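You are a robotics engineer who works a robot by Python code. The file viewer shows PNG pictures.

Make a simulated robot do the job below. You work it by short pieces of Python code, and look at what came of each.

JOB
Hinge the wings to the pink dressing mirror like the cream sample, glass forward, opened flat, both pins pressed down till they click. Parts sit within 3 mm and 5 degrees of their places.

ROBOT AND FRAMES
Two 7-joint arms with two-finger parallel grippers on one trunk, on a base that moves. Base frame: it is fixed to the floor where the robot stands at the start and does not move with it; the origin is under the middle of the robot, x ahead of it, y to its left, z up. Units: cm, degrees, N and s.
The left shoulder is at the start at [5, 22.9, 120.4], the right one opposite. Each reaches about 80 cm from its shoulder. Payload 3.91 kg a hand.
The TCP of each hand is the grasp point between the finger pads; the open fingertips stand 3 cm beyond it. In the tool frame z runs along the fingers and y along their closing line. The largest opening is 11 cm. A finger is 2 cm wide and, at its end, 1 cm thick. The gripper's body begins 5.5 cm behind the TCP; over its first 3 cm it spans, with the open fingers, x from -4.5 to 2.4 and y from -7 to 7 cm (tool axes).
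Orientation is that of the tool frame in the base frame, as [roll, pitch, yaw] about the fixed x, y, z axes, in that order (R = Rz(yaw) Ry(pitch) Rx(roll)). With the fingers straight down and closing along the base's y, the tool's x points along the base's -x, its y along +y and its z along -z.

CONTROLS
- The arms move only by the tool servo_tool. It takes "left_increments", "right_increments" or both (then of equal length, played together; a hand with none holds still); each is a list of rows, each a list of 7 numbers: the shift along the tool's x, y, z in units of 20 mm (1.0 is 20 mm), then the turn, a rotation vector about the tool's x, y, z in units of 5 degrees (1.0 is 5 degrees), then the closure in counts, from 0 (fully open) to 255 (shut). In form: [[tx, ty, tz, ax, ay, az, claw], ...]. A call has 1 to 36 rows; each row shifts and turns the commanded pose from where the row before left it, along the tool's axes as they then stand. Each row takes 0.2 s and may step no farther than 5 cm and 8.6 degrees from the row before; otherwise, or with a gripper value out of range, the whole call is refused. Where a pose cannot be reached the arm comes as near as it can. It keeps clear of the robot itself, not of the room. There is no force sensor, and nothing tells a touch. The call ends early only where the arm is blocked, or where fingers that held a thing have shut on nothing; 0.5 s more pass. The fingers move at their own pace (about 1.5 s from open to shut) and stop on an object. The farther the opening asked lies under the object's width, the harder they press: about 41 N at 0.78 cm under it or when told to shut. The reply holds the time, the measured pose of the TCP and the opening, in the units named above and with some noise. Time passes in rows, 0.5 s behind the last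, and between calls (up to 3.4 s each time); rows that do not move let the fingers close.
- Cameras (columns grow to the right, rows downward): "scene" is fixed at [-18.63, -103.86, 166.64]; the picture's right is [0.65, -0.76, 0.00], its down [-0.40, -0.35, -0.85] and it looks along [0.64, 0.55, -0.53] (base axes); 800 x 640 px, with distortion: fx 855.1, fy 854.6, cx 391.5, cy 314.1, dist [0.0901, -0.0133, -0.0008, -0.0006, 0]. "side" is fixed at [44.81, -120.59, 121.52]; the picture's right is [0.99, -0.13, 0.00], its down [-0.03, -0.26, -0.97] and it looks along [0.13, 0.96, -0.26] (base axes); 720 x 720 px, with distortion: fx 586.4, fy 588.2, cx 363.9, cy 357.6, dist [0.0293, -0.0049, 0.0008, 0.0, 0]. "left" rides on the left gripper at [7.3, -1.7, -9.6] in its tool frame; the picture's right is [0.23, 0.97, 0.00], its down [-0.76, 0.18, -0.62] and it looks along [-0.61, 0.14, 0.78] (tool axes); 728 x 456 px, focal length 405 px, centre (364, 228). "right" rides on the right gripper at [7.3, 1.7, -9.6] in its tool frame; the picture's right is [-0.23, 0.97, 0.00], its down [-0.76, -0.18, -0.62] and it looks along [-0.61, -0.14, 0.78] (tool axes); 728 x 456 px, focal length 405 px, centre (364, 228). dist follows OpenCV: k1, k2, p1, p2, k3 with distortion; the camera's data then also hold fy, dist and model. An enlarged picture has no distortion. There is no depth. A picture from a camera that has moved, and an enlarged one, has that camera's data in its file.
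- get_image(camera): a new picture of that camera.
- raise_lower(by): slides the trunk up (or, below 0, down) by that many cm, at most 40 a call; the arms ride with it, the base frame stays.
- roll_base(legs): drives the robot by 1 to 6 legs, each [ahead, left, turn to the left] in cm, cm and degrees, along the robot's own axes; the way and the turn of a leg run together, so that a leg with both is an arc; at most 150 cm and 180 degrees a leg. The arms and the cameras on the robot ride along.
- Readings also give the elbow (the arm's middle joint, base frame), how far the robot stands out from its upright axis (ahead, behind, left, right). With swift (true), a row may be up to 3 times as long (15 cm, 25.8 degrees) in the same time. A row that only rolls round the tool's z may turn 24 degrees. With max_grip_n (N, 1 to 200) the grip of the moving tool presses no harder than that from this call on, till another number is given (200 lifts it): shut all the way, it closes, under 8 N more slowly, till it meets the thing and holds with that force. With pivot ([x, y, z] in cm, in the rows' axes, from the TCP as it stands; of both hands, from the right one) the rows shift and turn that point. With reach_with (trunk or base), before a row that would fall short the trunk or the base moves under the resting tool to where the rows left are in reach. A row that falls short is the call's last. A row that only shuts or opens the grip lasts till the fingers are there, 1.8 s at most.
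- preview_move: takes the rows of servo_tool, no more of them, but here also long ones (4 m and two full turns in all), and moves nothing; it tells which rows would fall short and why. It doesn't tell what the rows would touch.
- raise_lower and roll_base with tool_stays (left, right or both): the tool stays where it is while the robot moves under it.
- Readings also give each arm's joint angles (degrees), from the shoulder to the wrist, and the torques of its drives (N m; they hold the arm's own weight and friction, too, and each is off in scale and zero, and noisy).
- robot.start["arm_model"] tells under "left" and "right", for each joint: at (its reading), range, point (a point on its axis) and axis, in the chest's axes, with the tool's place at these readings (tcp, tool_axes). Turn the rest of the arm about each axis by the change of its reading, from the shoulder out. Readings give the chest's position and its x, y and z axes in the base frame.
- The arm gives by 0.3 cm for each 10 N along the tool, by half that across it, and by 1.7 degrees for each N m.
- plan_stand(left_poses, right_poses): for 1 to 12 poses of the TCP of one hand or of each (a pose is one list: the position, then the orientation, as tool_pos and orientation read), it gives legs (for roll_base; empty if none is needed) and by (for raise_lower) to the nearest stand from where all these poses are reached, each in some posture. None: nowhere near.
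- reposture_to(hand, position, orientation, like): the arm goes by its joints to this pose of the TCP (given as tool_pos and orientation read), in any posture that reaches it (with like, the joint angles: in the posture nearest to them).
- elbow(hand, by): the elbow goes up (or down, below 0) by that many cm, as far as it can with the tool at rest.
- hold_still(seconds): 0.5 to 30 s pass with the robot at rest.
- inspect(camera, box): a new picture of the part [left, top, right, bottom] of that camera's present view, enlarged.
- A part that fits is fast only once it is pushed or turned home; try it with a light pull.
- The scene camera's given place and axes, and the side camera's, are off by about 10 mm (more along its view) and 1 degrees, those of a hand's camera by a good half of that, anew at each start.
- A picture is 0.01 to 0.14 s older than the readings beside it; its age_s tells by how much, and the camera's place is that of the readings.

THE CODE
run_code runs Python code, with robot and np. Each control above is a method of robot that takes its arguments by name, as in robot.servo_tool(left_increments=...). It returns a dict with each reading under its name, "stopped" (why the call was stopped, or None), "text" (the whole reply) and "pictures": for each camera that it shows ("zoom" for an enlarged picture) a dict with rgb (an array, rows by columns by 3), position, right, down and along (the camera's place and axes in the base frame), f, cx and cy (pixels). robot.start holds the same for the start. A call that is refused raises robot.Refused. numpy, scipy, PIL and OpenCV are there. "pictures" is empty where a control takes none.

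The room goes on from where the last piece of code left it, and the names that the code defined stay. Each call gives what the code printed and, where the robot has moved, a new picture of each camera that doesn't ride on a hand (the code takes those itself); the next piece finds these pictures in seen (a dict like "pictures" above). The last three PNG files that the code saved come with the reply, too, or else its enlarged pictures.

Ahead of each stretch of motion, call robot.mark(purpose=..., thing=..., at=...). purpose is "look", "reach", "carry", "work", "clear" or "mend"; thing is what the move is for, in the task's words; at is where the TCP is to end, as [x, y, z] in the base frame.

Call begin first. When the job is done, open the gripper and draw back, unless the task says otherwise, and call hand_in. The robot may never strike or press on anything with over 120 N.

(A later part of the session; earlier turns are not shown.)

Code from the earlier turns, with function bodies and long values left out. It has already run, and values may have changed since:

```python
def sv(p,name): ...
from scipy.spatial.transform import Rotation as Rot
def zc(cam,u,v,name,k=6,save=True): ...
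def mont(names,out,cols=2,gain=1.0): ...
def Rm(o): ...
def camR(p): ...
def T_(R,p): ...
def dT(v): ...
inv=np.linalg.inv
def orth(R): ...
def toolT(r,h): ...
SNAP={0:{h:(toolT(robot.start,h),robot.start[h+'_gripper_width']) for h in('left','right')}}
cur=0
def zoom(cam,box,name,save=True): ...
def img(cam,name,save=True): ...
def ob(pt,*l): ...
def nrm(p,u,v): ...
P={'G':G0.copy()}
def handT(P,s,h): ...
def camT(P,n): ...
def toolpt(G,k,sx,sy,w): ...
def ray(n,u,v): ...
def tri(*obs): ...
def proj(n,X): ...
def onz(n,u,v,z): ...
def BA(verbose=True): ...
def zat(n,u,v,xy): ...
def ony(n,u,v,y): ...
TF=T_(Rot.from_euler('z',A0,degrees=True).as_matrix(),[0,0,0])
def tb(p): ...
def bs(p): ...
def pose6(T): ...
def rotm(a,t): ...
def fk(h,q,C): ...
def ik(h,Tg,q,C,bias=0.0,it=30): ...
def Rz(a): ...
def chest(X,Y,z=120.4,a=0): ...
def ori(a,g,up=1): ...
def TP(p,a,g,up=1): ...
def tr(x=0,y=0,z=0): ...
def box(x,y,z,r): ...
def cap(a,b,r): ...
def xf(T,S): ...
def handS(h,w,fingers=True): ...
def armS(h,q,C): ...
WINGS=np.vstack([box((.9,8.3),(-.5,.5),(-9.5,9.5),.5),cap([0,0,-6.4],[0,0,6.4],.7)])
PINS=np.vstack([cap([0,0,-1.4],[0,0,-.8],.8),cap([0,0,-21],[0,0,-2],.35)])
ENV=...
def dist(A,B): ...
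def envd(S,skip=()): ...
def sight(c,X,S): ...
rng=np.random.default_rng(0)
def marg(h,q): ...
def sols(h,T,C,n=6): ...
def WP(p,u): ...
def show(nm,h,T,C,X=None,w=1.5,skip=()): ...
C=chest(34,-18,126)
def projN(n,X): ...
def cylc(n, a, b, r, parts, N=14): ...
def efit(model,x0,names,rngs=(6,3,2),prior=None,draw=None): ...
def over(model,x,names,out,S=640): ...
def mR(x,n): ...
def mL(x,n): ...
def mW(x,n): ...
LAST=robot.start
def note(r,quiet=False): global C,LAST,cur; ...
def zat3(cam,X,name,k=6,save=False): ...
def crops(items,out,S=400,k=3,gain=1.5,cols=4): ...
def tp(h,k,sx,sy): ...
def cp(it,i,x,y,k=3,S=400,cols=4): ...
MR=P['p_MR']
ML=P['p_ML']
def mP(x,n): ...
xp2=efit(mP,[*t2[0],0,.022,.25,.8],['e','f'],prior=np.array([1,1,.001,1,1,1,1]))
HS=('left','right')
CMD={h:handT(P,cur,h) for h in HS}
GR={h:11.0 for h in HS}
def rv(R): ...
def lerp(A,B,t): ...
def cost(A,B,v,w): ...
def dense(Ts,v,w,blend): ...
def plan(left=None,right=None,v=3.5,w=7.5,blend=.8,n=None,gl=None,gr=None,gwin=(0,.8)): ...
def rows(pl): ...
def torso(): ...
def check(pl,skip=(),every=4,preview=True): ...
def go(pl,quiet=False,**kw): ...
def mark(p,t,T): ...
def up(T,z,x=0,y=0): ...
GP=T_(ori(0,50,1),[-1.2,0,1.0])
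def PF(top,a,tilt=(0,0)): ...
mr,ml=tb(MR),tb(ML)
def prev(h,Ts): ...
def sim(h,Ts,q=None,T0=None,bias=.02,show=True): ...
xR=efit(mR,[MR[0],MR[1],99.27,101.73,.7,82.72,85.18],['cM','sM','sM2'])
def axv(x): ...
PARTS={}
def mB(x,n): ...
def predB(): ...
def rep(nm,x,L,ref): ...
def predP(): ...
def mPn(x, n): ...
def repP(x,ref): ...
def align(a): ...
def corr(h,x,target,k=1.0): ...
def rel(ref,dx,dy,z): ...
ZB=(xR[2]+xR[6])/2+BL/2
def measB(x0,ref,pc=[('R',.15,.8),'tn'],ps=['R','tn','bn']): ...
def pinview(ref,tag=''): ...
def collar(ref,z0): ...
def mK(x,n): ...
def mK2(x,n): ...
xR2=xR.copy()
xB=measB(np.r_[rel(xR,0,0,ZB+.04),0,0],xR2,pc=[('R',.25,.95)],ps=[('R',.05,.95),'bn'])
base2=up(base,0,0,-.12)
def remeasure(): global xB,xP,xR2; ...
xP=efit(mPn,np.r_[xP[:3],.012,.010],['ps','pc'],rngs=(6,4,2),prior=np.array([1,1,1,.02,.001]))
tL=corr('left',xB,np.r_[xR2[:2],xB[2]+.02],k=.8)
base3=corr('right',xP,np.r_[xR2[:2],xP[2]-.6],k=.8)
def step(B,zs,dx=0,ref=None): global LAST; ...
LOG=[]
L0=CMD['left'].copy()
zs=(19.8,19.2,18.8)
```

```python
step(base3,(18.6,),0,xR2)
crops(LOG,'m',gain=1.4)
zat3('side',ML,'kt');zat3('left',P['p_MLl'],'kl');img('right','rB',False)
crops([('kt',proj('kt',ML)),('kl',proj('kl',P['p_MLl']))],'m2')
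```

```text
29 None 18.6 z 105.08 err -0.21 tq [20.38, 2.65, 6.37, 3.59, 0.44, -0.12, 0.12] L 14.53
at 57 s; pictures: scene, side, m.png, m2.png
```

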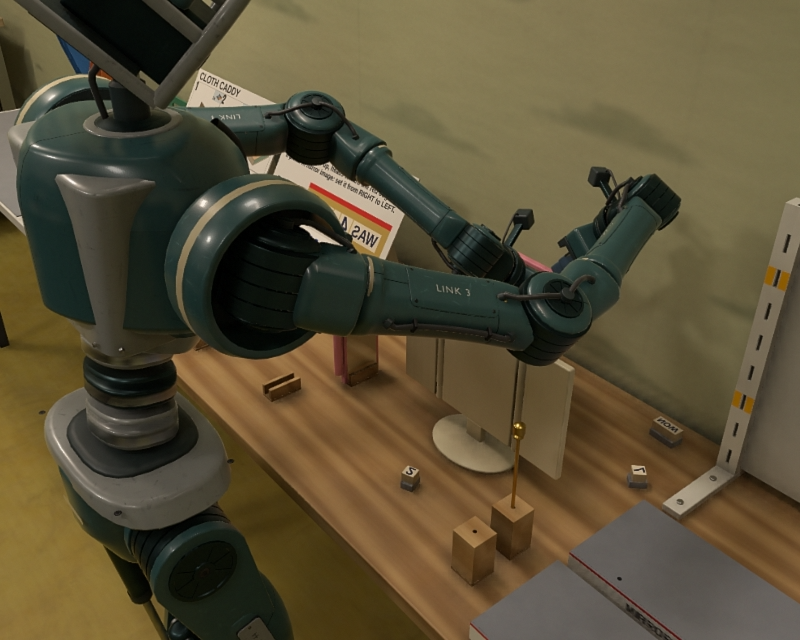

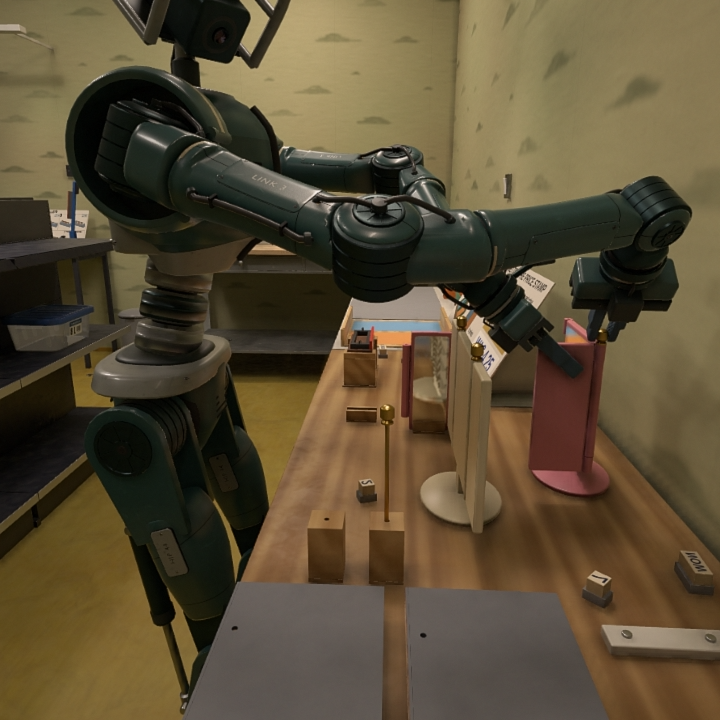

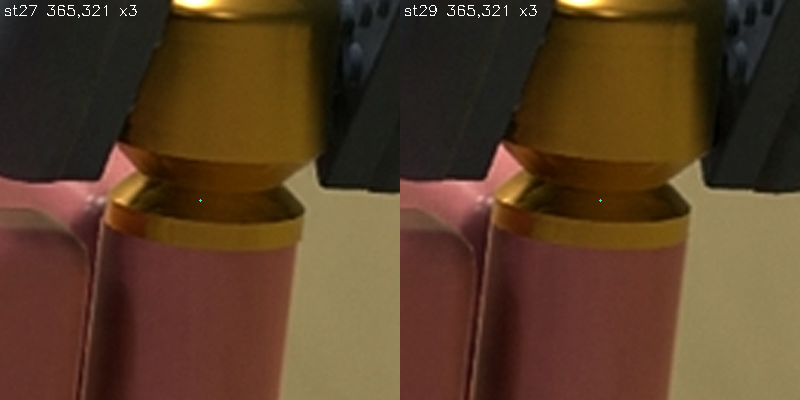

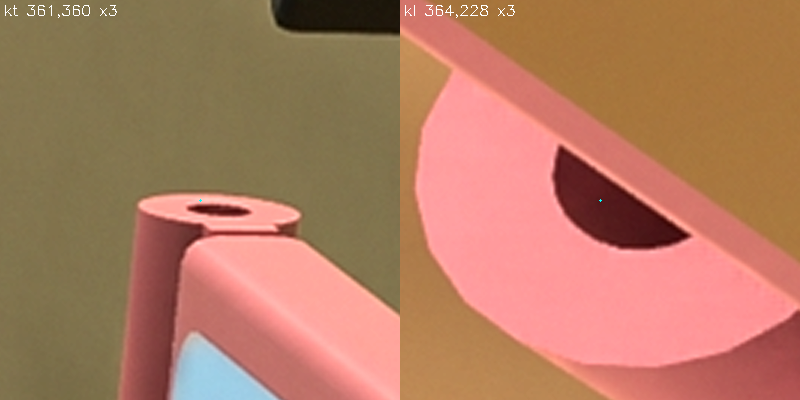

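```python
mlN=tb(onz('kt',361+19/3,360+10/3,101.73));mrN=tb(np.r_[xR2[:2],101.73]);print(mlN,mrN,np.linalg.norm(mlN-mrN))
HELD={h:None for h in HS}
ENV['pinR']=xf(tr(*xR2[:2],103.95),PINS)
def pushpose(th,r,a,g,w,z):
    R=ori(a,g,1);t=np.radians(th);u=np.array([-np.cos(t),-np.sin(t),0]);n=np.array([-np.sin(t),np.cos(t),0])
    pts=np.array([[sx*x,-(w/2+y),zz] for sx in(1,-1) for x,y,zz in[(.98,0,2.95),(.98,.5,2.95),(.8,.95,2.85),(1.1,0,0),(1.2,0,-2)]])@R.T
    pts=pts[pts[:,2]+z<101.9];p=pts[np.argmin(pts@n-1e-3*pts[:,0])]
    tcp=mrN+r*u+.62*n-p;tcp[2]=z;return TF@T_(R,tcp)
ths=np.array([0,5,13,24,36,48,59,69,77,83,87,89,89.7])
Lrows=[]
for th in ths:
    f=th/90;Lrows.append((pushpose(th,2.7+3.2*f,-30*f,41.5+9*min(1,f*1.5),7,100.1+1.2*min(1,f*2)),7.0))
for th,(T,w) in zip(ths,Lrows):
    Wg=xf(WP([mrN[0],mrN[1],92.2],180+th),WINGS);S=handS('left',w);keep=~((S[:,1]<-3)&(S[:,2]>-5.5))
    print(th,tb(T[:3,3]).round(2),'wing-other parts',round(dist(xf(T,S[keep]),Wg),2),envd(xf(T,S),['mirror','pinR']),envd(xf(T,S),['sample']))
print(prev('left',[T for T,w in Lrows]))
qL,_,_=sim('left',[T for T,w in Lrows[::3]])
```

```text
[ 94.42997087 -14.26029459 101.73      ] [ 94.32365325 -30.83053669 101.73      ] 16.570583176089674
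0.0 [ 88.76 -33.71 100.1 ] wing-other parts 2.49 ('sample', 2.7) ('mirror', 2.0)
5.0 [ 88.46 -33.88 100.23] wing-other parts 2.76 ('sample', 2.5) ('mirror', 2.2)
13.0 [ 88.03 -34.22 100.45] wing-other parts 3.31 ('sample', 2.4) ('mirror', 2.5)
24.0 [ 87.59 -34.79 100.74] wing-other parts 3.6 ('sample', 2.4) ('mirror', 2.7)
36.0 [ 87.34 -35.52 101.06] wing-other parts 3.15 ('sample', 2.7) ('mirror', 3.0)
48.0 [ 87.37 -36.32 101.3 ] wing-other parts 3.08 ('sample', 3.1) ('mirror', 3.2)
59.0 [ 87.66 -37.03 101.3 ] wing-other parts 3.38 ('sample', 3.3) ('mirror', 3.4)
69.0 [ 87.91 -38.07 101.3 ] wing-other parts 4.44 ('sample', 3.4) ('mirror', 4.1)
77.0 [ 88.39 -38.45 101.3 ] wing-other parts 4.99 ('sample', 3.7) ('pinR', 3.9)
83.0 [ 88.83 -38.68 101.3 ] wing-other parts 5.41 ('sample', 4.0) ('pinR', 3.7)
87.0 [ 89.12 -39.3  101.3 ] wing-other parts 6.06 ('sample', 4.2) ('pinR', 4.0)
89.0 [ 89.29 -39.35 101.3 ] wing-other parts 6.2 ('sample', 4.3) ('pinR', 3.9)
89.7 [ 89.35 -39.36 101.3 ] wing-other parts 6.24 ('sample', 4.4) ('pinR', 3.9)
every row is in reach
   [  86.  -20. -114.   57. -133.   65.   96.] 0.0 [ 65.  -7. 123.]
   [  88.  -17. -112.   61. -130.   61.   89.] 0.0 [ 66.  -6. 124.]
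   [  86.  -17. -106.   57. -123.   56.   70.] 0.0 [ 66.  -6. 123.]
   [  84.  -19. -103.   50. -119.   50.   55.] 0.0 [ 65.  -7. 122.]
   [  83.  -20. -102.   46. -118.   49.   50.] 0.0 [ 65.  -7. 122.]
at 57 s; pictures: scene, side
```

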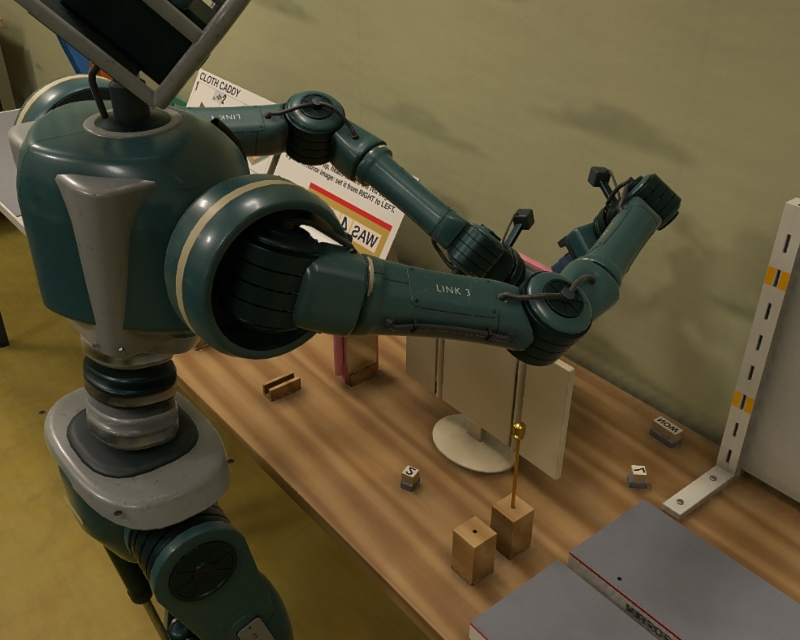

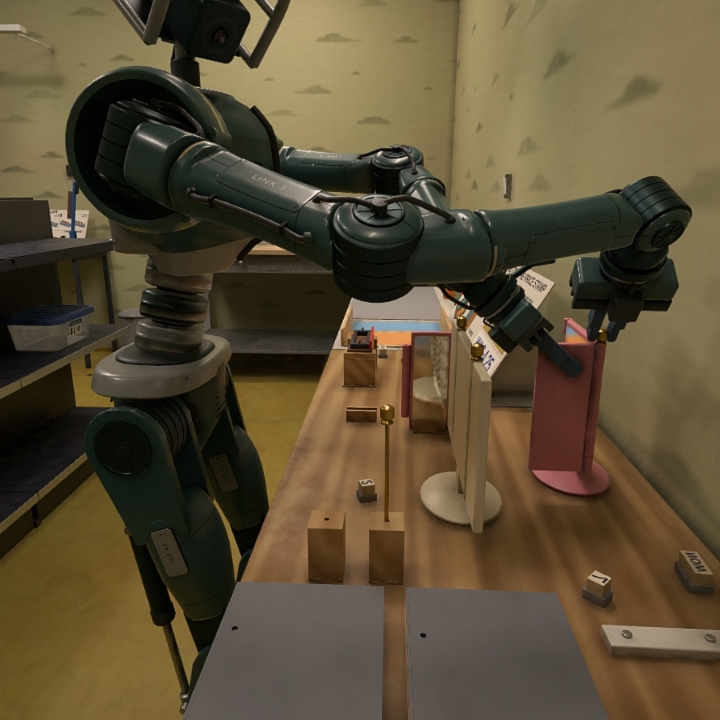

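```python
import time
FL=T_(rotm([1,0,0],np.pi),[0,0,0])
W2=WP([68.1,-6.12,87.86],1.5)
GW2=T_(ori(180,42,1),[5.2,0,7.5])
finL=WP([ml[0],ml[1],92.25],110)@GW2
def simq(h,Ts,q,A):
    m=99;tot=0
    for B in Ts:
        n=int(cost(A,B,5,10))+1
        for t in np.arange(1,n+1)/n:
            q2,e=ik(h,lerp(A,B,t),q,C,it=6);tot+=np.linalg.norm(q2-q);q=q2;m=min(m,marg(h,q))
            if e>.3:return q,-1,1e4
        A=B
    return q,m,tot
Lup=up(Lrows[-1][0],14,-6,10);qL1,_,_=simq('left',[Lup],qL,Lrows[-1][0])
Rup=up(CMD['right'],20,-8,-8);qR1,_,_=simq('right',[Rup],np.array(LAST['right_joint angles']),CMD['right'])
gP2=PF(xp2[:3],75,xp2[3:5])@GP
OPT={}
for g in(60,90):
  for u_ in(1,-1):
    G=T_(ori(0,g,u_),[4.4,0,8.3]);q,m,t=simq('right',[up(W2@G,12),W2@G,up(W2@G,14)],qR1,Rup);OPT[g,u_]=(G,q,m,t);print(g,u_,q.round(0),round(m),round(t))
t0=time.time();RES=[];ks=[k for k in OPT if OPT[k][2]>0];k=0
while time.time()-t0<40:
    R=Rot.random(random_state=rng).as_matrix()
    if R[1,2]>-.3:continue
    Wh=TF@T_(R,[rng.uniform(66,78),rng.uniform(-20,-4),rng.uniform(116,126)])
    gl=Wh@FL@GW2;pre=gl@tr(z=-9)
    if (inv(TF)@gl)[1,2]>-.3:continue
    q,m,t=simq('left',[pre,gl],qL1,Lup)
    if m<5:continue
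    q2,m2,t2=simq('left',[up(finL,20,-3,3),finL],q,gl)
    if m2<8:continue
    for key in ks:
        G,q0,_,t0_=OPT[key];qr,mr_,tr_=simq('right',[Wh@G],q0,up(W2@G,14))
        if mr_<5:continue
        qp,mp,tp_=simq('right',[Wh@G@tr(z=-8),up(gP2,10)],qr,Wh@G)
        if mp<5:continue
        RES.append((t+t2+t0_+tr_+tp_,key,Wh,q,q2,qr,qp,min(m,m2,mr_,mp)))
RES.sort(key=lambda r:r[0]);print(len(RES))
for r_ in RES[:8]:
    Wt=inv(TF)@r_[2];print(round(r_[0]),r_[1],'p',Wt[:3,3].round(0),'u',Wt[:3,0].round(2),'z',Wt[:3,2].round(2),'m',round(r_[7]));print('    ',*[x.round(0) for x in r_[3:7]])
```

```text
60 1 [  80.   -6.  -81.   97. -129.  105.   94.] 10 244
60 -1 [  90.   -5.  -88.   97. -120.   98.  -81.] 17 149
90 1 [ 86.  -6. -79.  78. -96. 100.  83.] 15 212
90 -1 [ 86.  -6. -79.  78. -97. 101. -97.] 14 133
294
675 (60, -1) p [ 78. -14. 124.] u [-0.21  0.94 -0.28] z [-0.15 -0.32 -0.94] m 19
     [ 93.  54. -71.  99. -41.  60. -32.] [ 73.  32. -86.  68. -64.  44. -53.] [ 17.  -3. -22.  88. -47.  61. -79.] [-25.  67.  37. 122. -71.  85. -52.]
698 (90, -1) p [ 78. -14. 124.] u [-0.21  0.94 -0.28] z [-0.15 -0.32 -0.94] m 9
     [ 93.  54. -71.  99. -41.  60. -32.] [ 73.  32. -86.  68. -64.  44. -53.] [  14.  -14.  -23.   76.  -21.   69. -103.] [-28.  69.  39. 122. -70.  83. -53.]
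710 (60, -1) p [ 72.  -6. 125.] u [-0.46  0.84 -0.27] z [-0.19 -0.4  -0.9 ] m 15
     [101.  79. -77. 117. -35.  56. -21.] [ 75.  32. -90.  68. -61.  43. -54.] [ 11.  -8. -31.  96. -56.  57. -64.] [-18.  63.  34. 122. -74.  90. -50.]
719 (60, -1) p [ 75.  -7. 123.] u [-0.28  0.87 -0.41] z [-0.38 -0.49 -0.78] m 18
     [ 81.  66. -69.  96. -22.  68. -42.] [ 73.  32. -86.  68. -64.  44. -53.] [  7.  -5. -29. 106. -75.  43. -52.] [-17.  63.  34. 122. -74.  91. -50.]
726 (60, -1) p [ 73. -16. 120.] u [-0.51  0.77 -0.39] z [-0.2  -0.55 -0.81] m 17
     [ 90.  70. -83. 126. -42.  28. -20.] [ 76.  32. -91.  68. -60.  42. -55.] [ 10.  12. -24. 101. -48.  64. -58.] [-25.  67.  37. 122. -71.  85. -52.]
734 (90, -1) p [ 69.  -8. 117.] u [0.24 0.7  0.67] z [-0.08 -0.67  0.74] m 8
     [ 70.  67. -84.  98.  -6.  72.  84.] [ 65.  31. -71.  68. -77.  51. -50.] [  80.   16.  -52.  110.  -93.   84. -164.] [ 52. 104. -60. 122. -50.  59. -67.]
735 (90, -1) p [ 72.  -6. 125.] u [-0.46  0.84 -0.27] z [-0.19 -0.4  -0.9 ] m 6
     [101.  79. -77. 117. -35.  56. -21.] [ 75.  32. -90.  68. -61.  43. -54.] [  3. -17. -35.  87. -27.  58. -95.] [-22.  66.  36. 122. -72.  87. -51.]
740 (90, -1) p [ 73. -16. 120.] u [-0.51  0.77 -0.39] z [-0.2  -0.55 -0.81] m 15
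     [ 90.  70. -83. 126. -42.  28. -20.] [ 76.  32. -91.  68. -60.  42. -55.] [ -2.  -1. -24.  98. -30.  61. -78.] [-33.  71.  42. 122. -68.  81. -53.]
at 57 s; pictures: none, as the robot has not moved
```

```python
def clear(h,q,T):
    S=np.vstack([armS(h,q,C),xf(T,handS(h,3))]);p=fk(h,q,C)[1]
    return min(envd(S,['w2'])[1],dist(np.vstack([cap(p[3],p[5],5),xf(T,handS(h,3))]),torso()))
k=0
for r_ in RES:
    c=min(clear('left',r_[3],r_[2]@FL@GW2),clear('right',r_[5],r_[2]@OPT[r_[1]][0]),envd(xf(r_[2],WINGS),['w2'])[1])
    if c<4:continue
    Wt=inv(TF)@r_[2];print(round(r_[0]),r_[1],'p',Wt[:3,3].round(0),'u',Wt[:3,0].round(2),'z',Wt[:3,2].round(2),'m',round(r_[7]),'c',round(c,1));print('    ',*[x.round(0) for x in r_[3:7]]);k+=1
    if k>11:break
```

```text
734 (90, -1) p [ 69.  -8. 117.] u [0.24 0.7  0.67] z [-0.08 -0.67  0.74] m 8 c 13.6
     [ 70.  67. -84.  98.  -6.  72.  84.] [ 65.  31. -71.  68. -77.  51. -50.] [  80.   16.  -52.  110.  -93.   84. -164.] [ 52. 104. -60. 122. -50.  59. -67.]
735 (90, -1) p [ 72.  -6. 125.] u [-0.46  0.84 -0.27] z [-0.19 -0.4  -0.9 ] m 6 c 5.2
     [101.  79. -77. 117. -35.  56. -21.] [ 75.  32. -90.  68. -61.  43. -54.] [  3. -17. -35.  87. -27.  58. -95.] [-22.  66.  36. 122. -72.  87. -51.]
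747 (60, -1) p [ 68.  -9. 124.] u [-0.02  0.95 -0.32] z [-0.1  -0.32 -0.94] m 16 c 5.2
     [ 93.  73. -73. 115. -28.  64. -49.] [ 75.  32. -90.  68. -61.  43. -54.] [  2.  -7. -30. 102. -56.  52. -93.] [-27.  68.  38. 122. -70.  84. -52.]
748 (90, -1) p [ 75.  -7. 123.] u [-0.28  0.87 -0.41] z [-0.38 -0.49 -0.78] m 6 c 4.9
     [ 81.  66. -69.  96. -22.  68. -42.] [ 73.  32. -86.  68. -64.  44. -53.] [ -3. -17. -30.  95. -38.  46. -97.] [-20.  64.  35. 122. -73.  89. -51.]
760 (90, -1) p [ 67. -17. 123.] u [ 0.29  0.87 -0.39] z [-0.23 -0.33 -0.92] m 9 c 5.6
     [ 82.  48. -64. 100. -30.  73. -54.] [ 72.  32. -84.  68. -66.  45. -53.] [  -9.  -14.  -22.   98.  -30.   66. -126.] [-36.  72.  45. 122. -67.  79. -54.]
762 (60, -1) p [ 67. -17. 123.] u [ 0.29  0.87 -0.39] z [-0.23 -0.33 -0.92] m 12 c 6.4
     [ 82.  48. -64. 100. -30.  73. -54.] [ 72.  32. -84.  68. -66.  45. -53.] [-10.   3. -24. 119. -56.  39. -99.] [-41.  73.  48. 122. -66.  78. -55.]
765 (60, -1) p [ 70. -11. 120.] u [ 0.12  0.9  -0.43] z [-0.28 -0.38 -0.88] m 15 c 4.4
     [ 78.  58. -67.  99. -26.  73. -59.] [ 73.  32. -86.  68. -64.  44. -53.] [ -5.  -2. -27. 107. -60.  43. -92.] [-33.  71.  42. 122. -68.  81. -53.]
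768 (90, -1) p [ 68.  -9. 124.] u [-0.02  0.95 -0.32] z [-0.1  -0.32 -0.94] m 6 c 5.6
     [ 93.  73. -73. 115. -28.  64. -49.] [ 75.  32. -90.  68. -61.  43. -54.] [   3.  -17.  -33.   82.  -26.   71. -122.] [-26.  68.  38. 122. -71.  85. -52.]
774 (60, -1) p [ 76.  -9. 125.] u [ 0.02  0.68 -0.73] z [-0.27 -0.7  -0.66] m 16 c 7.0
     [ 66.  55. -57.  86. -12.  75. -69.] [ 73.  32. -85.  68. -65.  44. -53.] [ 17.   7. -27. 114. -96.  43. -40.] [-17.  63.  34. 122. -74.  91. -50.]
780 (90, -1) p [ 68.  -6. 118.] u [-0.64  0.71 -0.29] z [-0.18 -0.51 -0.84] m 7 c 4.6
     [105.  95. -96. 136. -41.  38. -18.] [ 79.  32. -97.  68. -54.  40. -57.] [ -4. -11. -34.  87. -31.  64. -83.] [-29.  69.  40. 122. -69.  83. -53.]
800 (60, -1) p [ 66.  -4. 121.] u [ 0.03  0.89 -0.45] z [-0.11 -0.44 -0.89] m 14 c 6.1
     [ 87.  82. -77. 113. -17.  69. -69.] [ 77.  32. -92.  68. -58.  41. -55.] [  1.  -7. -34. 102. -65.  47. -92.] [-27.  68.  38. 122. -70.  84. -52.]
805 (90, 1) p [ 78. -19. 119.] u [0.04 0.33 0.94] z [-0.49 -0.82  0.31] m 5 c 13.5
     [ 90.  33. -80.  71. -35.  83.  96.] [ 65.  30. -70.  68. -78.  51. -50.] [  65.   56.  -48.  133. -107.   45.   12.] [ 43. 105. -53. 122. -48.  57. -69.]
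at 57 s; pictures: none, as the robot has not moved
```

```python
def WH(p,psi,tau):return TF@T_(Rz(psi)@rotm([0,1,0],-np.radians(tau)),p)
R2=[]
for p in([70,-10,116],[72,-16,117],[68,-14,116]):
  for psi in(30,45,60,75,90):
    for tau in(25,40,55):
        Wh=WH(p,psi,tau);gl=Wh@FL@GW2;pre=gl@tr(z=-9)
        q,m,t=simq('left',[pre,gl],qL1,Lup);q2,m2,t2=simq('left',[up(finL,20,-3,3),finL],q,gl)
        for key in[(60,-1),(90,-1)]:
            G,q0,_,t0_=OPT[key];qr,mr_,tr_=simq('right',[Wh@G],q0,up(W2@G,14));qp,mp,tp_=simq('right',[Wh@G@tr(z=-8),up(gP2,10)],qr,Wh@G)
            if min(m,m2,mr_,mp)>10:R2.append((round(t+t2+t0_+tr_+tp_),key,p,psi,tau,round(min(m,m2,mr_,mp)),q.round(0),q2.round(0),qr.round(0),qp.round(0)))
R2.sort(key=lambda r:r[0])
for r_ in R2[:10]:print(*r_)
Wt=inv(TF)@RES[5][2]@FL@GW2;print(Wt.round(2))
```

```text
723 (90, -1) [68, -14, 116] 75 40 10 [ 64.  60. -80. 102.  -8.  64.  78.] [ 65.  30. -70.  68. -78.  52. -50.] [  80.   24.  -50.  121.  -93.   88. -161.] [ 52. 104. -60. 122. -50.  59. -67.]
733 (90, -1) [68, -14, 116] 75 25 11 [ 54.  55. -78.  97.   2.  70.  66.] [ 64.  30. -68.  68. -80.  53. -50.] [  90.   14.  -57.  109.  -88.   98. -160.] [ 59. 103. -65. 122. -52.  60. -66.]
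741 (90, -1) [72, -16, 117] 60 40 11 [ 72.  40. -82.  75. -10.  86.  82.] [ 64.  30. -68.  68. -80.  53. -50.] [  83.   26.  -51.  120.  -99.   90. -150.] [ 39. 106. -50. 122. -46.  56. -71.]
[[ -0.11   0.97  -0.23  71.25]
 [  0.03  -0.23  -0.97   0.42]
 [ -0.99  -0.11  -0.   114.61]
 [  0.     0.     0.     1.  ]]
at 57 s; pictures: none, as the robot has not moved
```

```python
G2=T_(ori(0,80,-1),[4.5,0,8.3]);gW2=W2@G2
Rw=lerp(CMD['right'],gW2,.5);Rw[:3,3]=bs([84,-47,126])
Rn=up(base3,-18.8)
mark('clear','first pin',Rw)
go({'right':[(Rn,0.),(Rn,4.5)],'left':[(up(L0,0,-.1),0.),(up(L0,0,-.1),4.0)]},quiet=True)
pl=plan(right=[Rn@tr(z=-6),Rw]);n=len(pl['right'])
pl.update(plan(left=[up(Lrows[0][0],0,0,.35)],n=n,gl=7.0,gwin=(0,.35)))
check(pl,every=3,preview=False)
go(pl)
pinview(xR2)
```

```text
["left joints allow a turn about the tool's z of: [280.0, -90.0]", "right joints allow a turn about the tool's z of: [240.0, -100.0]"]
left err [-0.04  0.04  0.18] [-0.02 -0.07 -0.03]
right err [-0.1   0.08  0.12] [-0.2   0.29  0.17]
0 left [  88.  -15. -116.   62. -133.   64.   98.] ('mirror', 1.6) right [ 70.  27. -55.  53. -83.  81. -66.] ('pinR', 1.6) hh 3.3
3 left [  86.  -16. -113.   61. -135.   66.   97.] ('mirror', 1.7) right [ 77.  35. -58.  58. -78.  91. -72.] ('pinR', 8.3) hh 4.9
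6 left [  85.  -17. -111.   59. -136.   66.   96.] ('mirror', 1.9) right [ 89.  42. -67.  64. -73. 100. -86.] ('wall', 12.0) hh 8.3
9 left [  84.  -18. -110.   57. -137.   67.   95.] ('mirror', 2.0) right [ 104.   47.  -80.   69.  -68.  106. -102.] ('rack', 15.5) hh 13.0
10 left [  84.  -18. -110.   57. -137.   67.   95.] ('mirror', 2.0) right [ 107.   48.  -83.   69.  -67.  106. -105.] ('rack', 16.1) hh 13.8
11 rows {('left', 'mirror'): (1.6, 0), ('left', 'torso'): (21.9, 7), ('left', 'marg'): (4.6, 10), ('left', '-ik'): (-0.0, 10), ('right', 'pinR'): (1.6, 0), ('right', 'torso'): (33.6, 10), ('right', 'marg'): (9.1, 10), ('right', '-ik'): (-0.0, 10), 'hh': (3.3, 0), ('right', 'wall'): (9.7, 4), ('right', 'rack'): (13.2, 7)}
t 60.8 chest [ 31.76 -18.22 125.89] [28.27, -23.67, -9.9]
left [ 88.68 -33.36 100.14] a,g [ 0.  41.4] w 7.02 q [88.1, -20.0, -117.1, 57.6, -130.4, 63.7, 98.5] elb [ 65.  -7. 124.] tq [13.77, -0.02, 4.64, -0.8, -0.69, 0.3, 0.11]
right [ 84.14 -47.05 125.78] a,g [96.8 71.3] w 4.51 q [100.0, 46.9, -71.2, 69.4, -73.5, 110.1, -103.1] elb [ 60. -62. 130.] tq [14.89, -0.37, 5.8, 0.93, 0.33, 0.01, 0.09]
["left joints allow a turn about the tool's z of: [270.0, -90.0]", "right joints allow a turn about the tool's z of: [280.0, -70.0]"]
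left err [-0.08  0.    0.04] [ 0.  -0.1  0. ]
right err [ 0.14 -0.05 -0.22] [-0.38  0.02 -0.34]
Traceback (most recent call last):
  File "code56", line 11, in <module>
    pinview(xR2)
    ~~~~~~~^^^^^
  File "code36", line 12, in pinview
    y=predP();zat3('side',y[:3]-[0,0,3],'ph');zat3('side',np.r_[ref[:2],100],'ps');zat3('side',np.r_[ref[:2],85],'pl');img('right','rB',False)
  File "code32", line 19, in predP
    W=SNAP[cur]['right'][0]@HELD['right'][0];a=W[:3,2];return np.r_[W[:3,3],a[:2]/a[2]]
                            ~~~~~~~~~~~~~^^^
TypeError: 'NoneType' object is not subscriptable
at 61 s; pictures: scene, side
```

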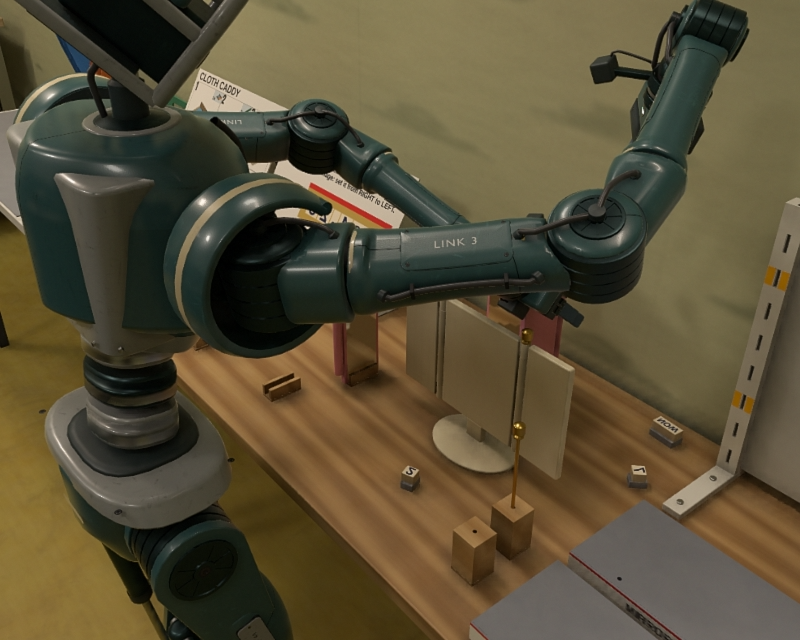

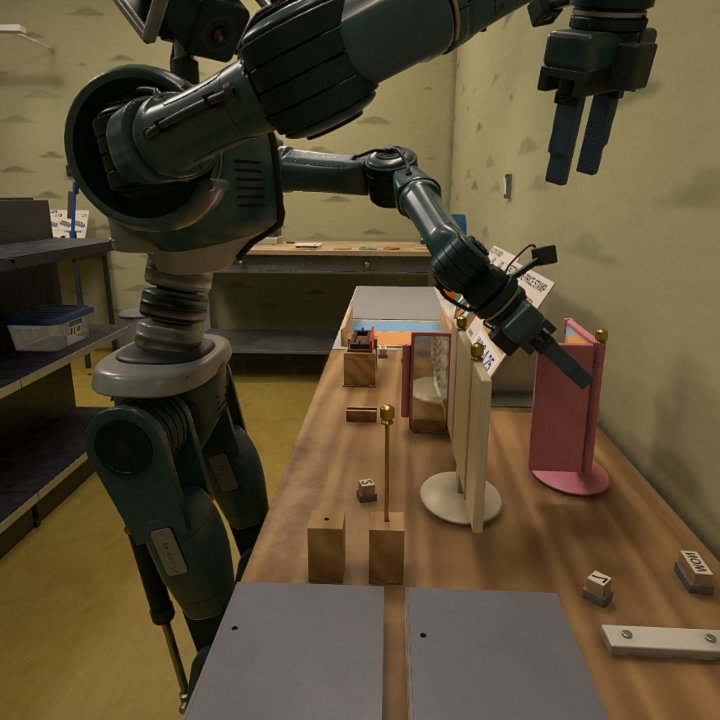

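```python
ths=np.array([2,7,14,22,30,38,46,54,61,67,73,78,82,85,87,88.5,89.3])
Ts=[pushpose(th,2.7+3.2*th/90,-30*th/90,41.5+9*min(1,th/60),7,100.1+1.2*min(1,th/45)) for th in ths]
pp=np.array([tb(T[:3,3]) for T in Ts]);yy=np.polyval(np.polyfit(ths,pp[:,1],3),ths)
Lrows=[(T_(T[:3,:3],bs([p[0],y,p[2]])),7.0) for T,p,y in zip(Ts,pp,yy)]
mark('work','first wing, opened flat',Lrows[-1][0])
go({'left':Lrows})
zat3('side',MR-[0,3,8],'z1',k=3.5,save=True);img('left','lB',False);img('right','rB',False);mont(['lB','rB'],'m')
```

```text
t 64.5 chest [ 31.78 -18.19 125.89] [28.27, -23.67, -9.9]
left [ 89.18 -39.22 101.26] a,g [-29.8  50.5] w 7.01 q [86.0, -21.0, -108.3, 45.6, -111.6, 46.0, 51.5] elb [ 65.  -8. 123.] tq [13.82, -1.01, 4.99, -0.81, -0.28, -0.27, 0.04]
right [ 84.3  -47.   125.97] a,g [97.5 71.2] w 4.51 q [100.0, 46.7, -71.2, 69.1, -73.6, 110.3, -103.6] elb [ 59. -62. 130.] tq [15.05, -0.54, 5.67, 0.64, 0.24, -0.05, 0.06]
["left joints allow a turn about the tool's z of: [220.0, -130.0]"]
left err [-0.13  0.11 -0.04] [ 0.    0.   -0.03]
right err [ 0.3   0.   -0.03] [-0.31  0.09  0.16]
at 65 s; pictures: scene, side, z1.png, m.png
```

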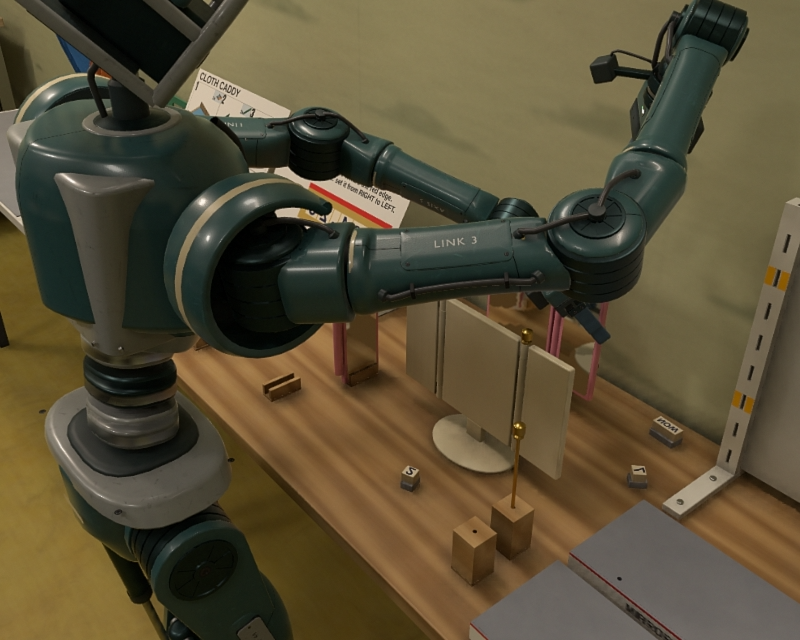

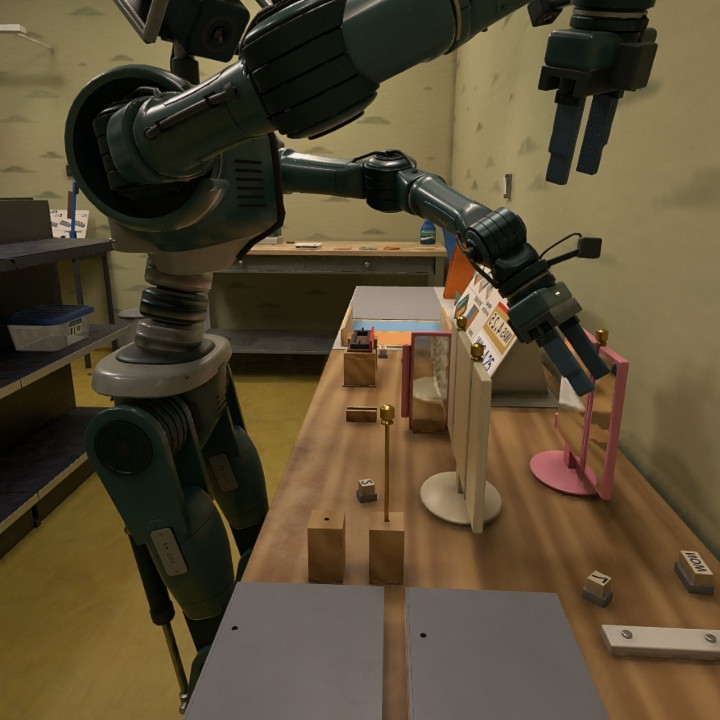

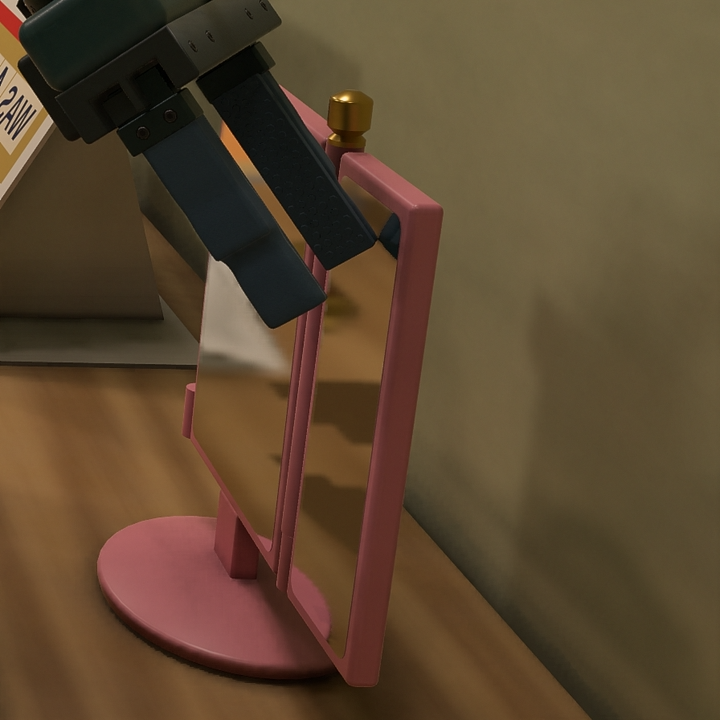

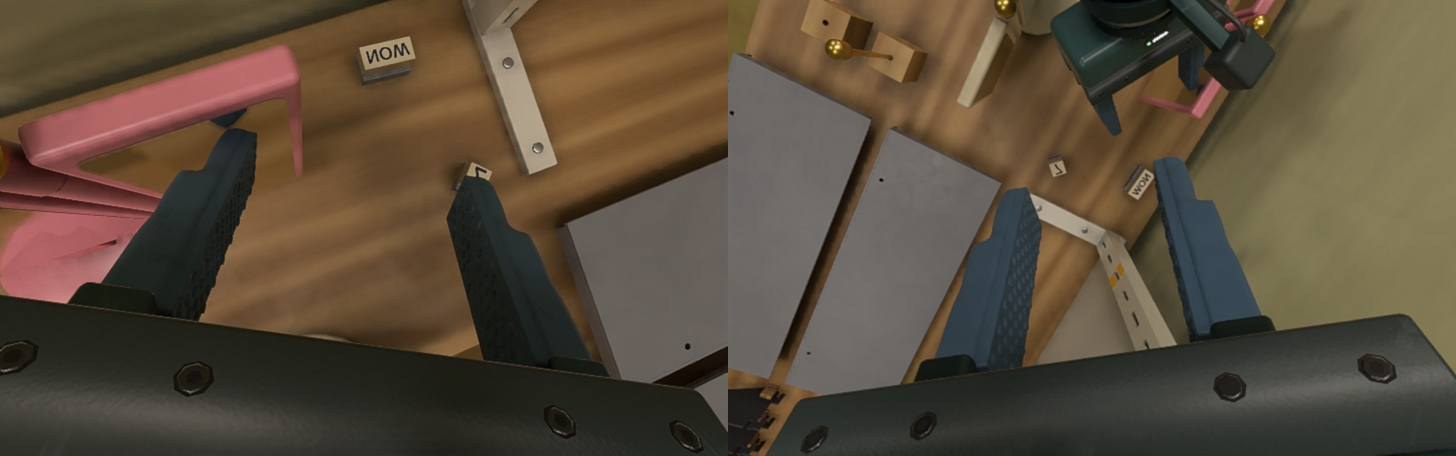

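```python
def line(T,a,b,N=12,lo=.1,hi=.9):
    t=np.linspace(lo,hi,N)[:,None];return (np.array(a)*(1-t)+np.array(b)*t)@T[:3,:3].T+T[:3,3]
print('free end top',tb(onz('z1',428,209,101.62)),'bottom',tb(onz('z1',361,686,82.68)),'hand cam',tb(onz('lB',24,140,101.66)),tb(onz('lB',294,62,101.66)))
zat3('side',MR+[0,0,1],'kt');zat3('side',P['p_MLl']+[0,-6,0],'kl')
def mH(x,n):return cylc(n,[x[0],x[1],102.5],[x[0],x[1],103.5],.795,['L','R'])
print('pin head',tb(np.r_[efit(mH,xR2[:2],['kt'],prior=np.array([1,.001])),0]))
def mH2(x,n):return cylc(n,[x[0],x[1],82.72],[x[0],x[1],85.18],.7,['L'])
print('left knuckle',tb(np.r_[efit(mH2,bs(mlN)[:2],['kl'],prior=np.array([1,.001])),0]))
```

```text
free end top [ 94.18795587 -39.84277939 101.62      ] bottom [ 94.28615882 -39.00078403  82.68      ] hand cam [ 94.32188388 -31.89529153 101.66      ] [ 94.25339727 -39.09838875 101.66      ]
n 30 med 0.0 x [ 87.071 -47.503]
pin head [ 94.26940634 -30.84058808   0.        ]
n 14 med 0.14 x [ 90.281 -31.23 ]
left knuckle [ 94.46089268 -14.25456358   0.        ]
at 65 s; pictures: 255_zoom.png, 256_zoom.png
```

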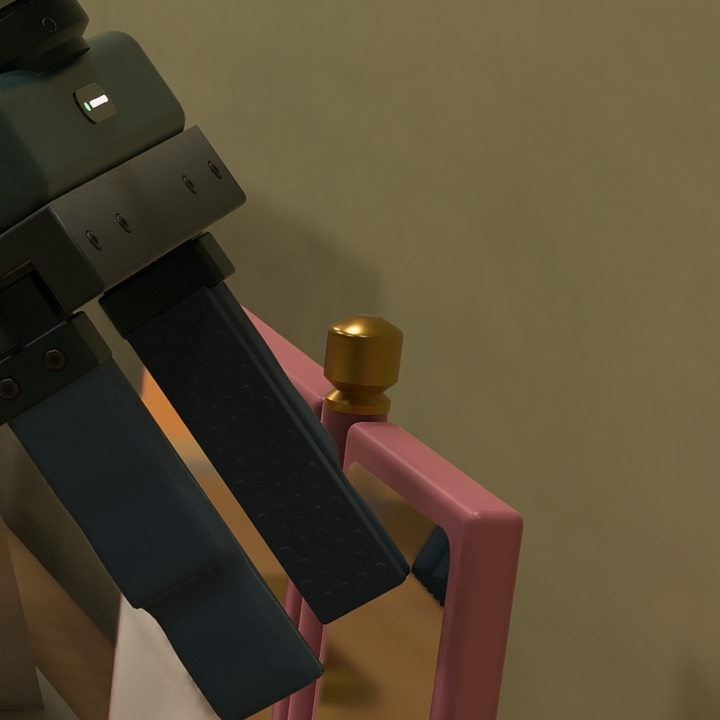

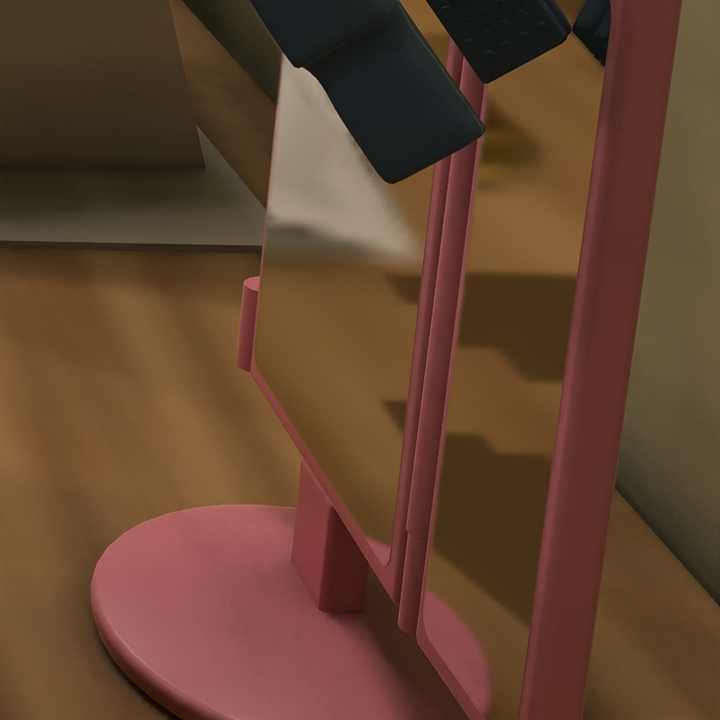

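```python
ENV['wingR']=xf(WP([94.27,-30.84,92.2],270),WINGS)
Wh=WH([71,-13,116],66,40);gl=Wh@FL@GW2;Lw=gl@tr(z=-15)
A=CMD['left'];a1=up(A,3,-2.5,1.5);a2=lerp(A,Lw,.12);a2[:3,3]=bs([84,-27,114]);a3=lerp(A,Lw,.55);a3[:3,3]=bs([84,-2,116])
pl=plan(left=[a1,a2,a3,Lw],gl=4.5,gwin=(.3,.9));n=len(pl['left'])
pr=plan(right=[up(gW2,22,3,-16),up(gW2,11),up(gW2,5.5)],n=n-6+3)['right']
pl['right']=[(CMD['right'],GR['right'])]*6+pr;pl['left']+=[pl['left'][-1]]*3
check(pl,every=3)
lift=up(gW2,7)
mid=lerp(gW2,Wh@G2,.3);mid[:3,3]=bs([71,-6,117])
print(prev('right',[up(gW2,22,3,-16),up(gW2,11),gW2,lift,mid,Wh@G2]))
print(prev('left',[a1,a2,a3,Lw,gl]))
```

```text
0 left [  88.  -19. -108.   51. -113.   47.   55.] ('wingR', 0.9) right [ 101.   47.  -73.   70.  -72.  109. -104.] ('rack', 16.1) hh 9.0
3 left [  99.   -4. -105.   74. -104.   53.   61.] ('pinR', 5.1) right [ 105.   48.  -80.   70.  -69.  107. -104.] ('rack', 16.1) hh 11.1
6 left [102.  12. -96.  84. -88.  62.  56.] ('sample', 10.8) right [ 107.   48.  -84.   72.  -67.  104. -105.] ('rack', 16.8) hh 14.9
9 left [ 97.  24. -90.  81. -70.  71.  49.] ('sample', 11.4) right [ 107.   46.  -85.   86.  -70.   99. -104.] ('sample', 16.5) hh 16.1
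12 left [ 94.  32. -87.  72. -54.  84.  45.] ('wall', 10.6) right [ 107.   39.  -87.   95.  -74.   95. -103.] ('sample', 15.1) hh 17.2
15 left [ 91.  36. -89.  60. -40.  97.  46.] ('sign', 9.3) right [ 109.   30.  -91.  101.  -79.   91. -102.] ('sample', 12.3) hh 17.7
18 left [ 87.  38. -92.  52. -26. 105.  53.] ('sign', 6.2) right [108.  18. -94. 101. -83.  87. -99.] ('sample', 9.1) hh 15.3
21 left [ 82.  40. -94.  47. -12. 110.  64.] ('sign', 7.3) right [105.   7. -97.  95. -86.  83. -93.] ('sample', 7.1) hh 12.6
24 left [ 76.  43. -92.  46.  -3. 112.  75.] ('sign', 5.9) right [ 100.   -4. -100.   87.  -89.   79.  -90.] ('sample', 6.5) hh 8.9
27 left [ 75.  43. -90.  46.  -5. 112.  75.] ('sign', 5.9) right [  94.   -6. -104.   85.  -95.   76.  -88.] ('w2', 2.3) hh 8.6
28 rows {('left', 'wingR'): (0.9, 0), ('left', 'torso'): (23.2, 2), ('left', 'marg'): (2.9, 27), ('left', '-ik'): (-0.0, 27), ('right', 'rack'): (16.1, 0), ('right', 'torso'): (11.9, 24), ('right', 'marg'): (5.8, 0), ('right', '-ik'): (-0.0, 27), 'hh': (8.2, 1), ('left', 'pinR'): (3.9, 2), ('left', 'sample'): (10.8, 6), ('right', 'wall'): (18.0, 7), ('right', 'sample'): (6.1, 23), ('left', 'wall'): (10.4, 13), ('left', 'sign'): (5.9, 24), ('right', 'w2'): (2.3, 27)}
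every row is in reach
right hand would fall short: row 1, 2, 3, 4, 5, 6 (row 1: the arm would meet the other arm; short by 14.2 cm and 28.0 degrees; the last pose is in reach with the trunk moved by -5.0 cm; with reach_with the robot looks for a place from which the rows are in reach)
every row is in reach
at 65 s; pictures: scene, side
```

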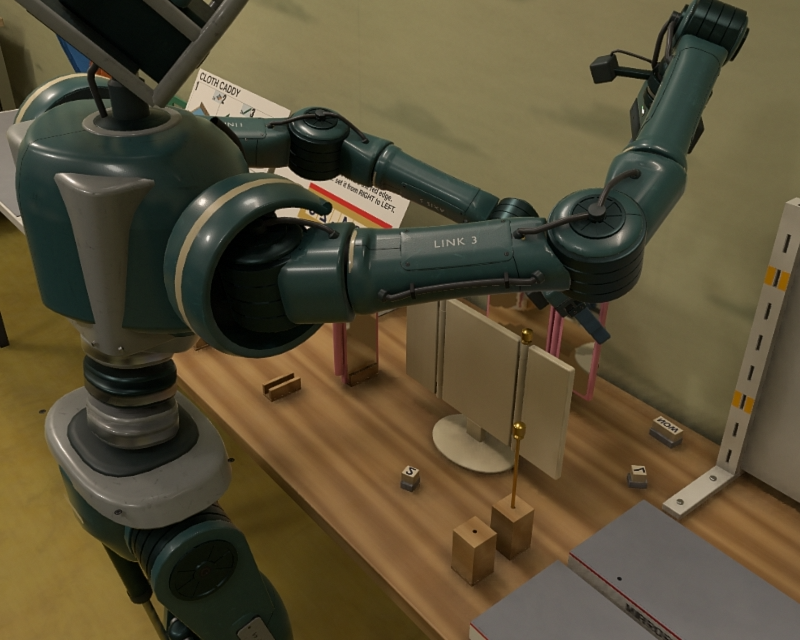

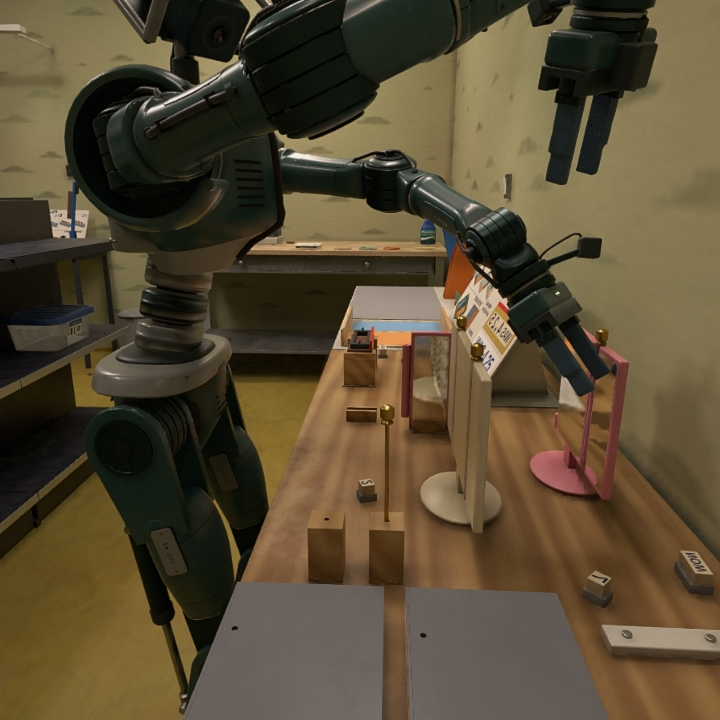

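```python
Wh=WH([70,-13,116],70,40);gl=Wh@FL@GW2;Lw=up(gl,1,2,14.5)
a2=lerp(A,Lw,.15);a2[:3,3]=bs([83,-27,114]);a3=lerp(A,Lw,.6);a3[:3,3]=bs([79,-1,116])
pl=plan(left=[a1,a2,a3,Lw],gl=4.5,gwin=(.3,.9));n=len(pl['left'])
pr=plan(right=[up(gW2,22,3,-16),up(gW2,10),gW2],n=n+1,gr=3.5)['right']
pl['right']=[(CMD['right'],GR['right'])]*4+pr;pl['left']+=[pl['left'][-1]]*5
check(pl,every=5)
def prev2(L,R):
    return robot.preview_move(**rows({'left':[(T,GR['left']) for T in L],'right':[(T,GR['right']) for T in R]}))['text']
mid=lerp(gW2,Wh@G2,.3);mid[:3,3]=bs([70,-7,118])
print(prev2([a1,a2,a3,Lw,Lw,Lw,Lw,Lw,Lw,gl@tr(z=-9),gl],[CMD['right']]*3+[up(gW2,22,3,-16),up(gW2,11),gW2,lift,mid,Wh@G2,Wh@G2,Wh@G2]))
```

```text
0 left [  88.  -19. -108.   51. -113.   47.   55.] ('wingR', 1.0) right [ 101.   47.  -73.   70.  -72.  109. -104.] ('rack', 16.1) hh 9.0
5 left [101.   8. -98.  83. -92.  60.  60.] ('sample', 9.7) right [ 105.   48.  -82.   76.  -69.  104. -104.] ('wall', 17.9) hh 10.7
10 left [ 95.  32. -87.  87. -63.  73.  54.] ('sample', 10.3) right [ 106.   40.  -86.   95.  -74.   96. -103.] ('sample', 15.1) hh 12.5
15 left [ 88.  48. -85.  77. -37.  91.  56.] ('sign', 11.3) right [ 108.   24.  -92.  102.  -81.   90. -101.] ('sample', 10.8) hh 14.5
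20 left [ 79.  56. -87.  72. -14.  98.  69.] ('sign', 12.8) right [104.   7. -98.  95. -87.  82. -93.] ('sample', 6.4) hh 10.0
25 left [ 73.  60. -86.  71.  -5. 100.  77.] ('sign', 12.5) right [  94.   -6. -104.   84.  -95.   76.  -88.] ('w2', 1.8) hh 7.9
28 left [ 72.  60. -85.  71.  -5. 100.  77.] ('sign', 12.5) right [  87.   -7. -107.   82. -102.   73.  -88.] ('w2', 0.9) hh 9.3
29 rows {('left', 'wingR'): (1.0, 0), ('left', 'torso'): (23.1, 2), ('left', 'marg'): (4.3, 0), ('left', '-ik'): (-0.0, 28), ('right', 'rack'): (16.1, 0), ('right', 'torso'): (11.9, 23), ('right', 'marg'): (5.8, 0), ('right', '-ik'): (-0.0, 28), 'hh': (7.4, 24), ('left', 'pinR'): (4.1, 2), ('left', 'sample'): (9.4, 6), ('right', 'wall'): (17.9, 5), ('right', 'sample'): (5.7, 21), ('left', 'sign'): (10.9, 16), ('right', 'w2'): (0.9, 28)}
every row is in reach
every row is in reach
at 65 s; pictures: scene, side
```

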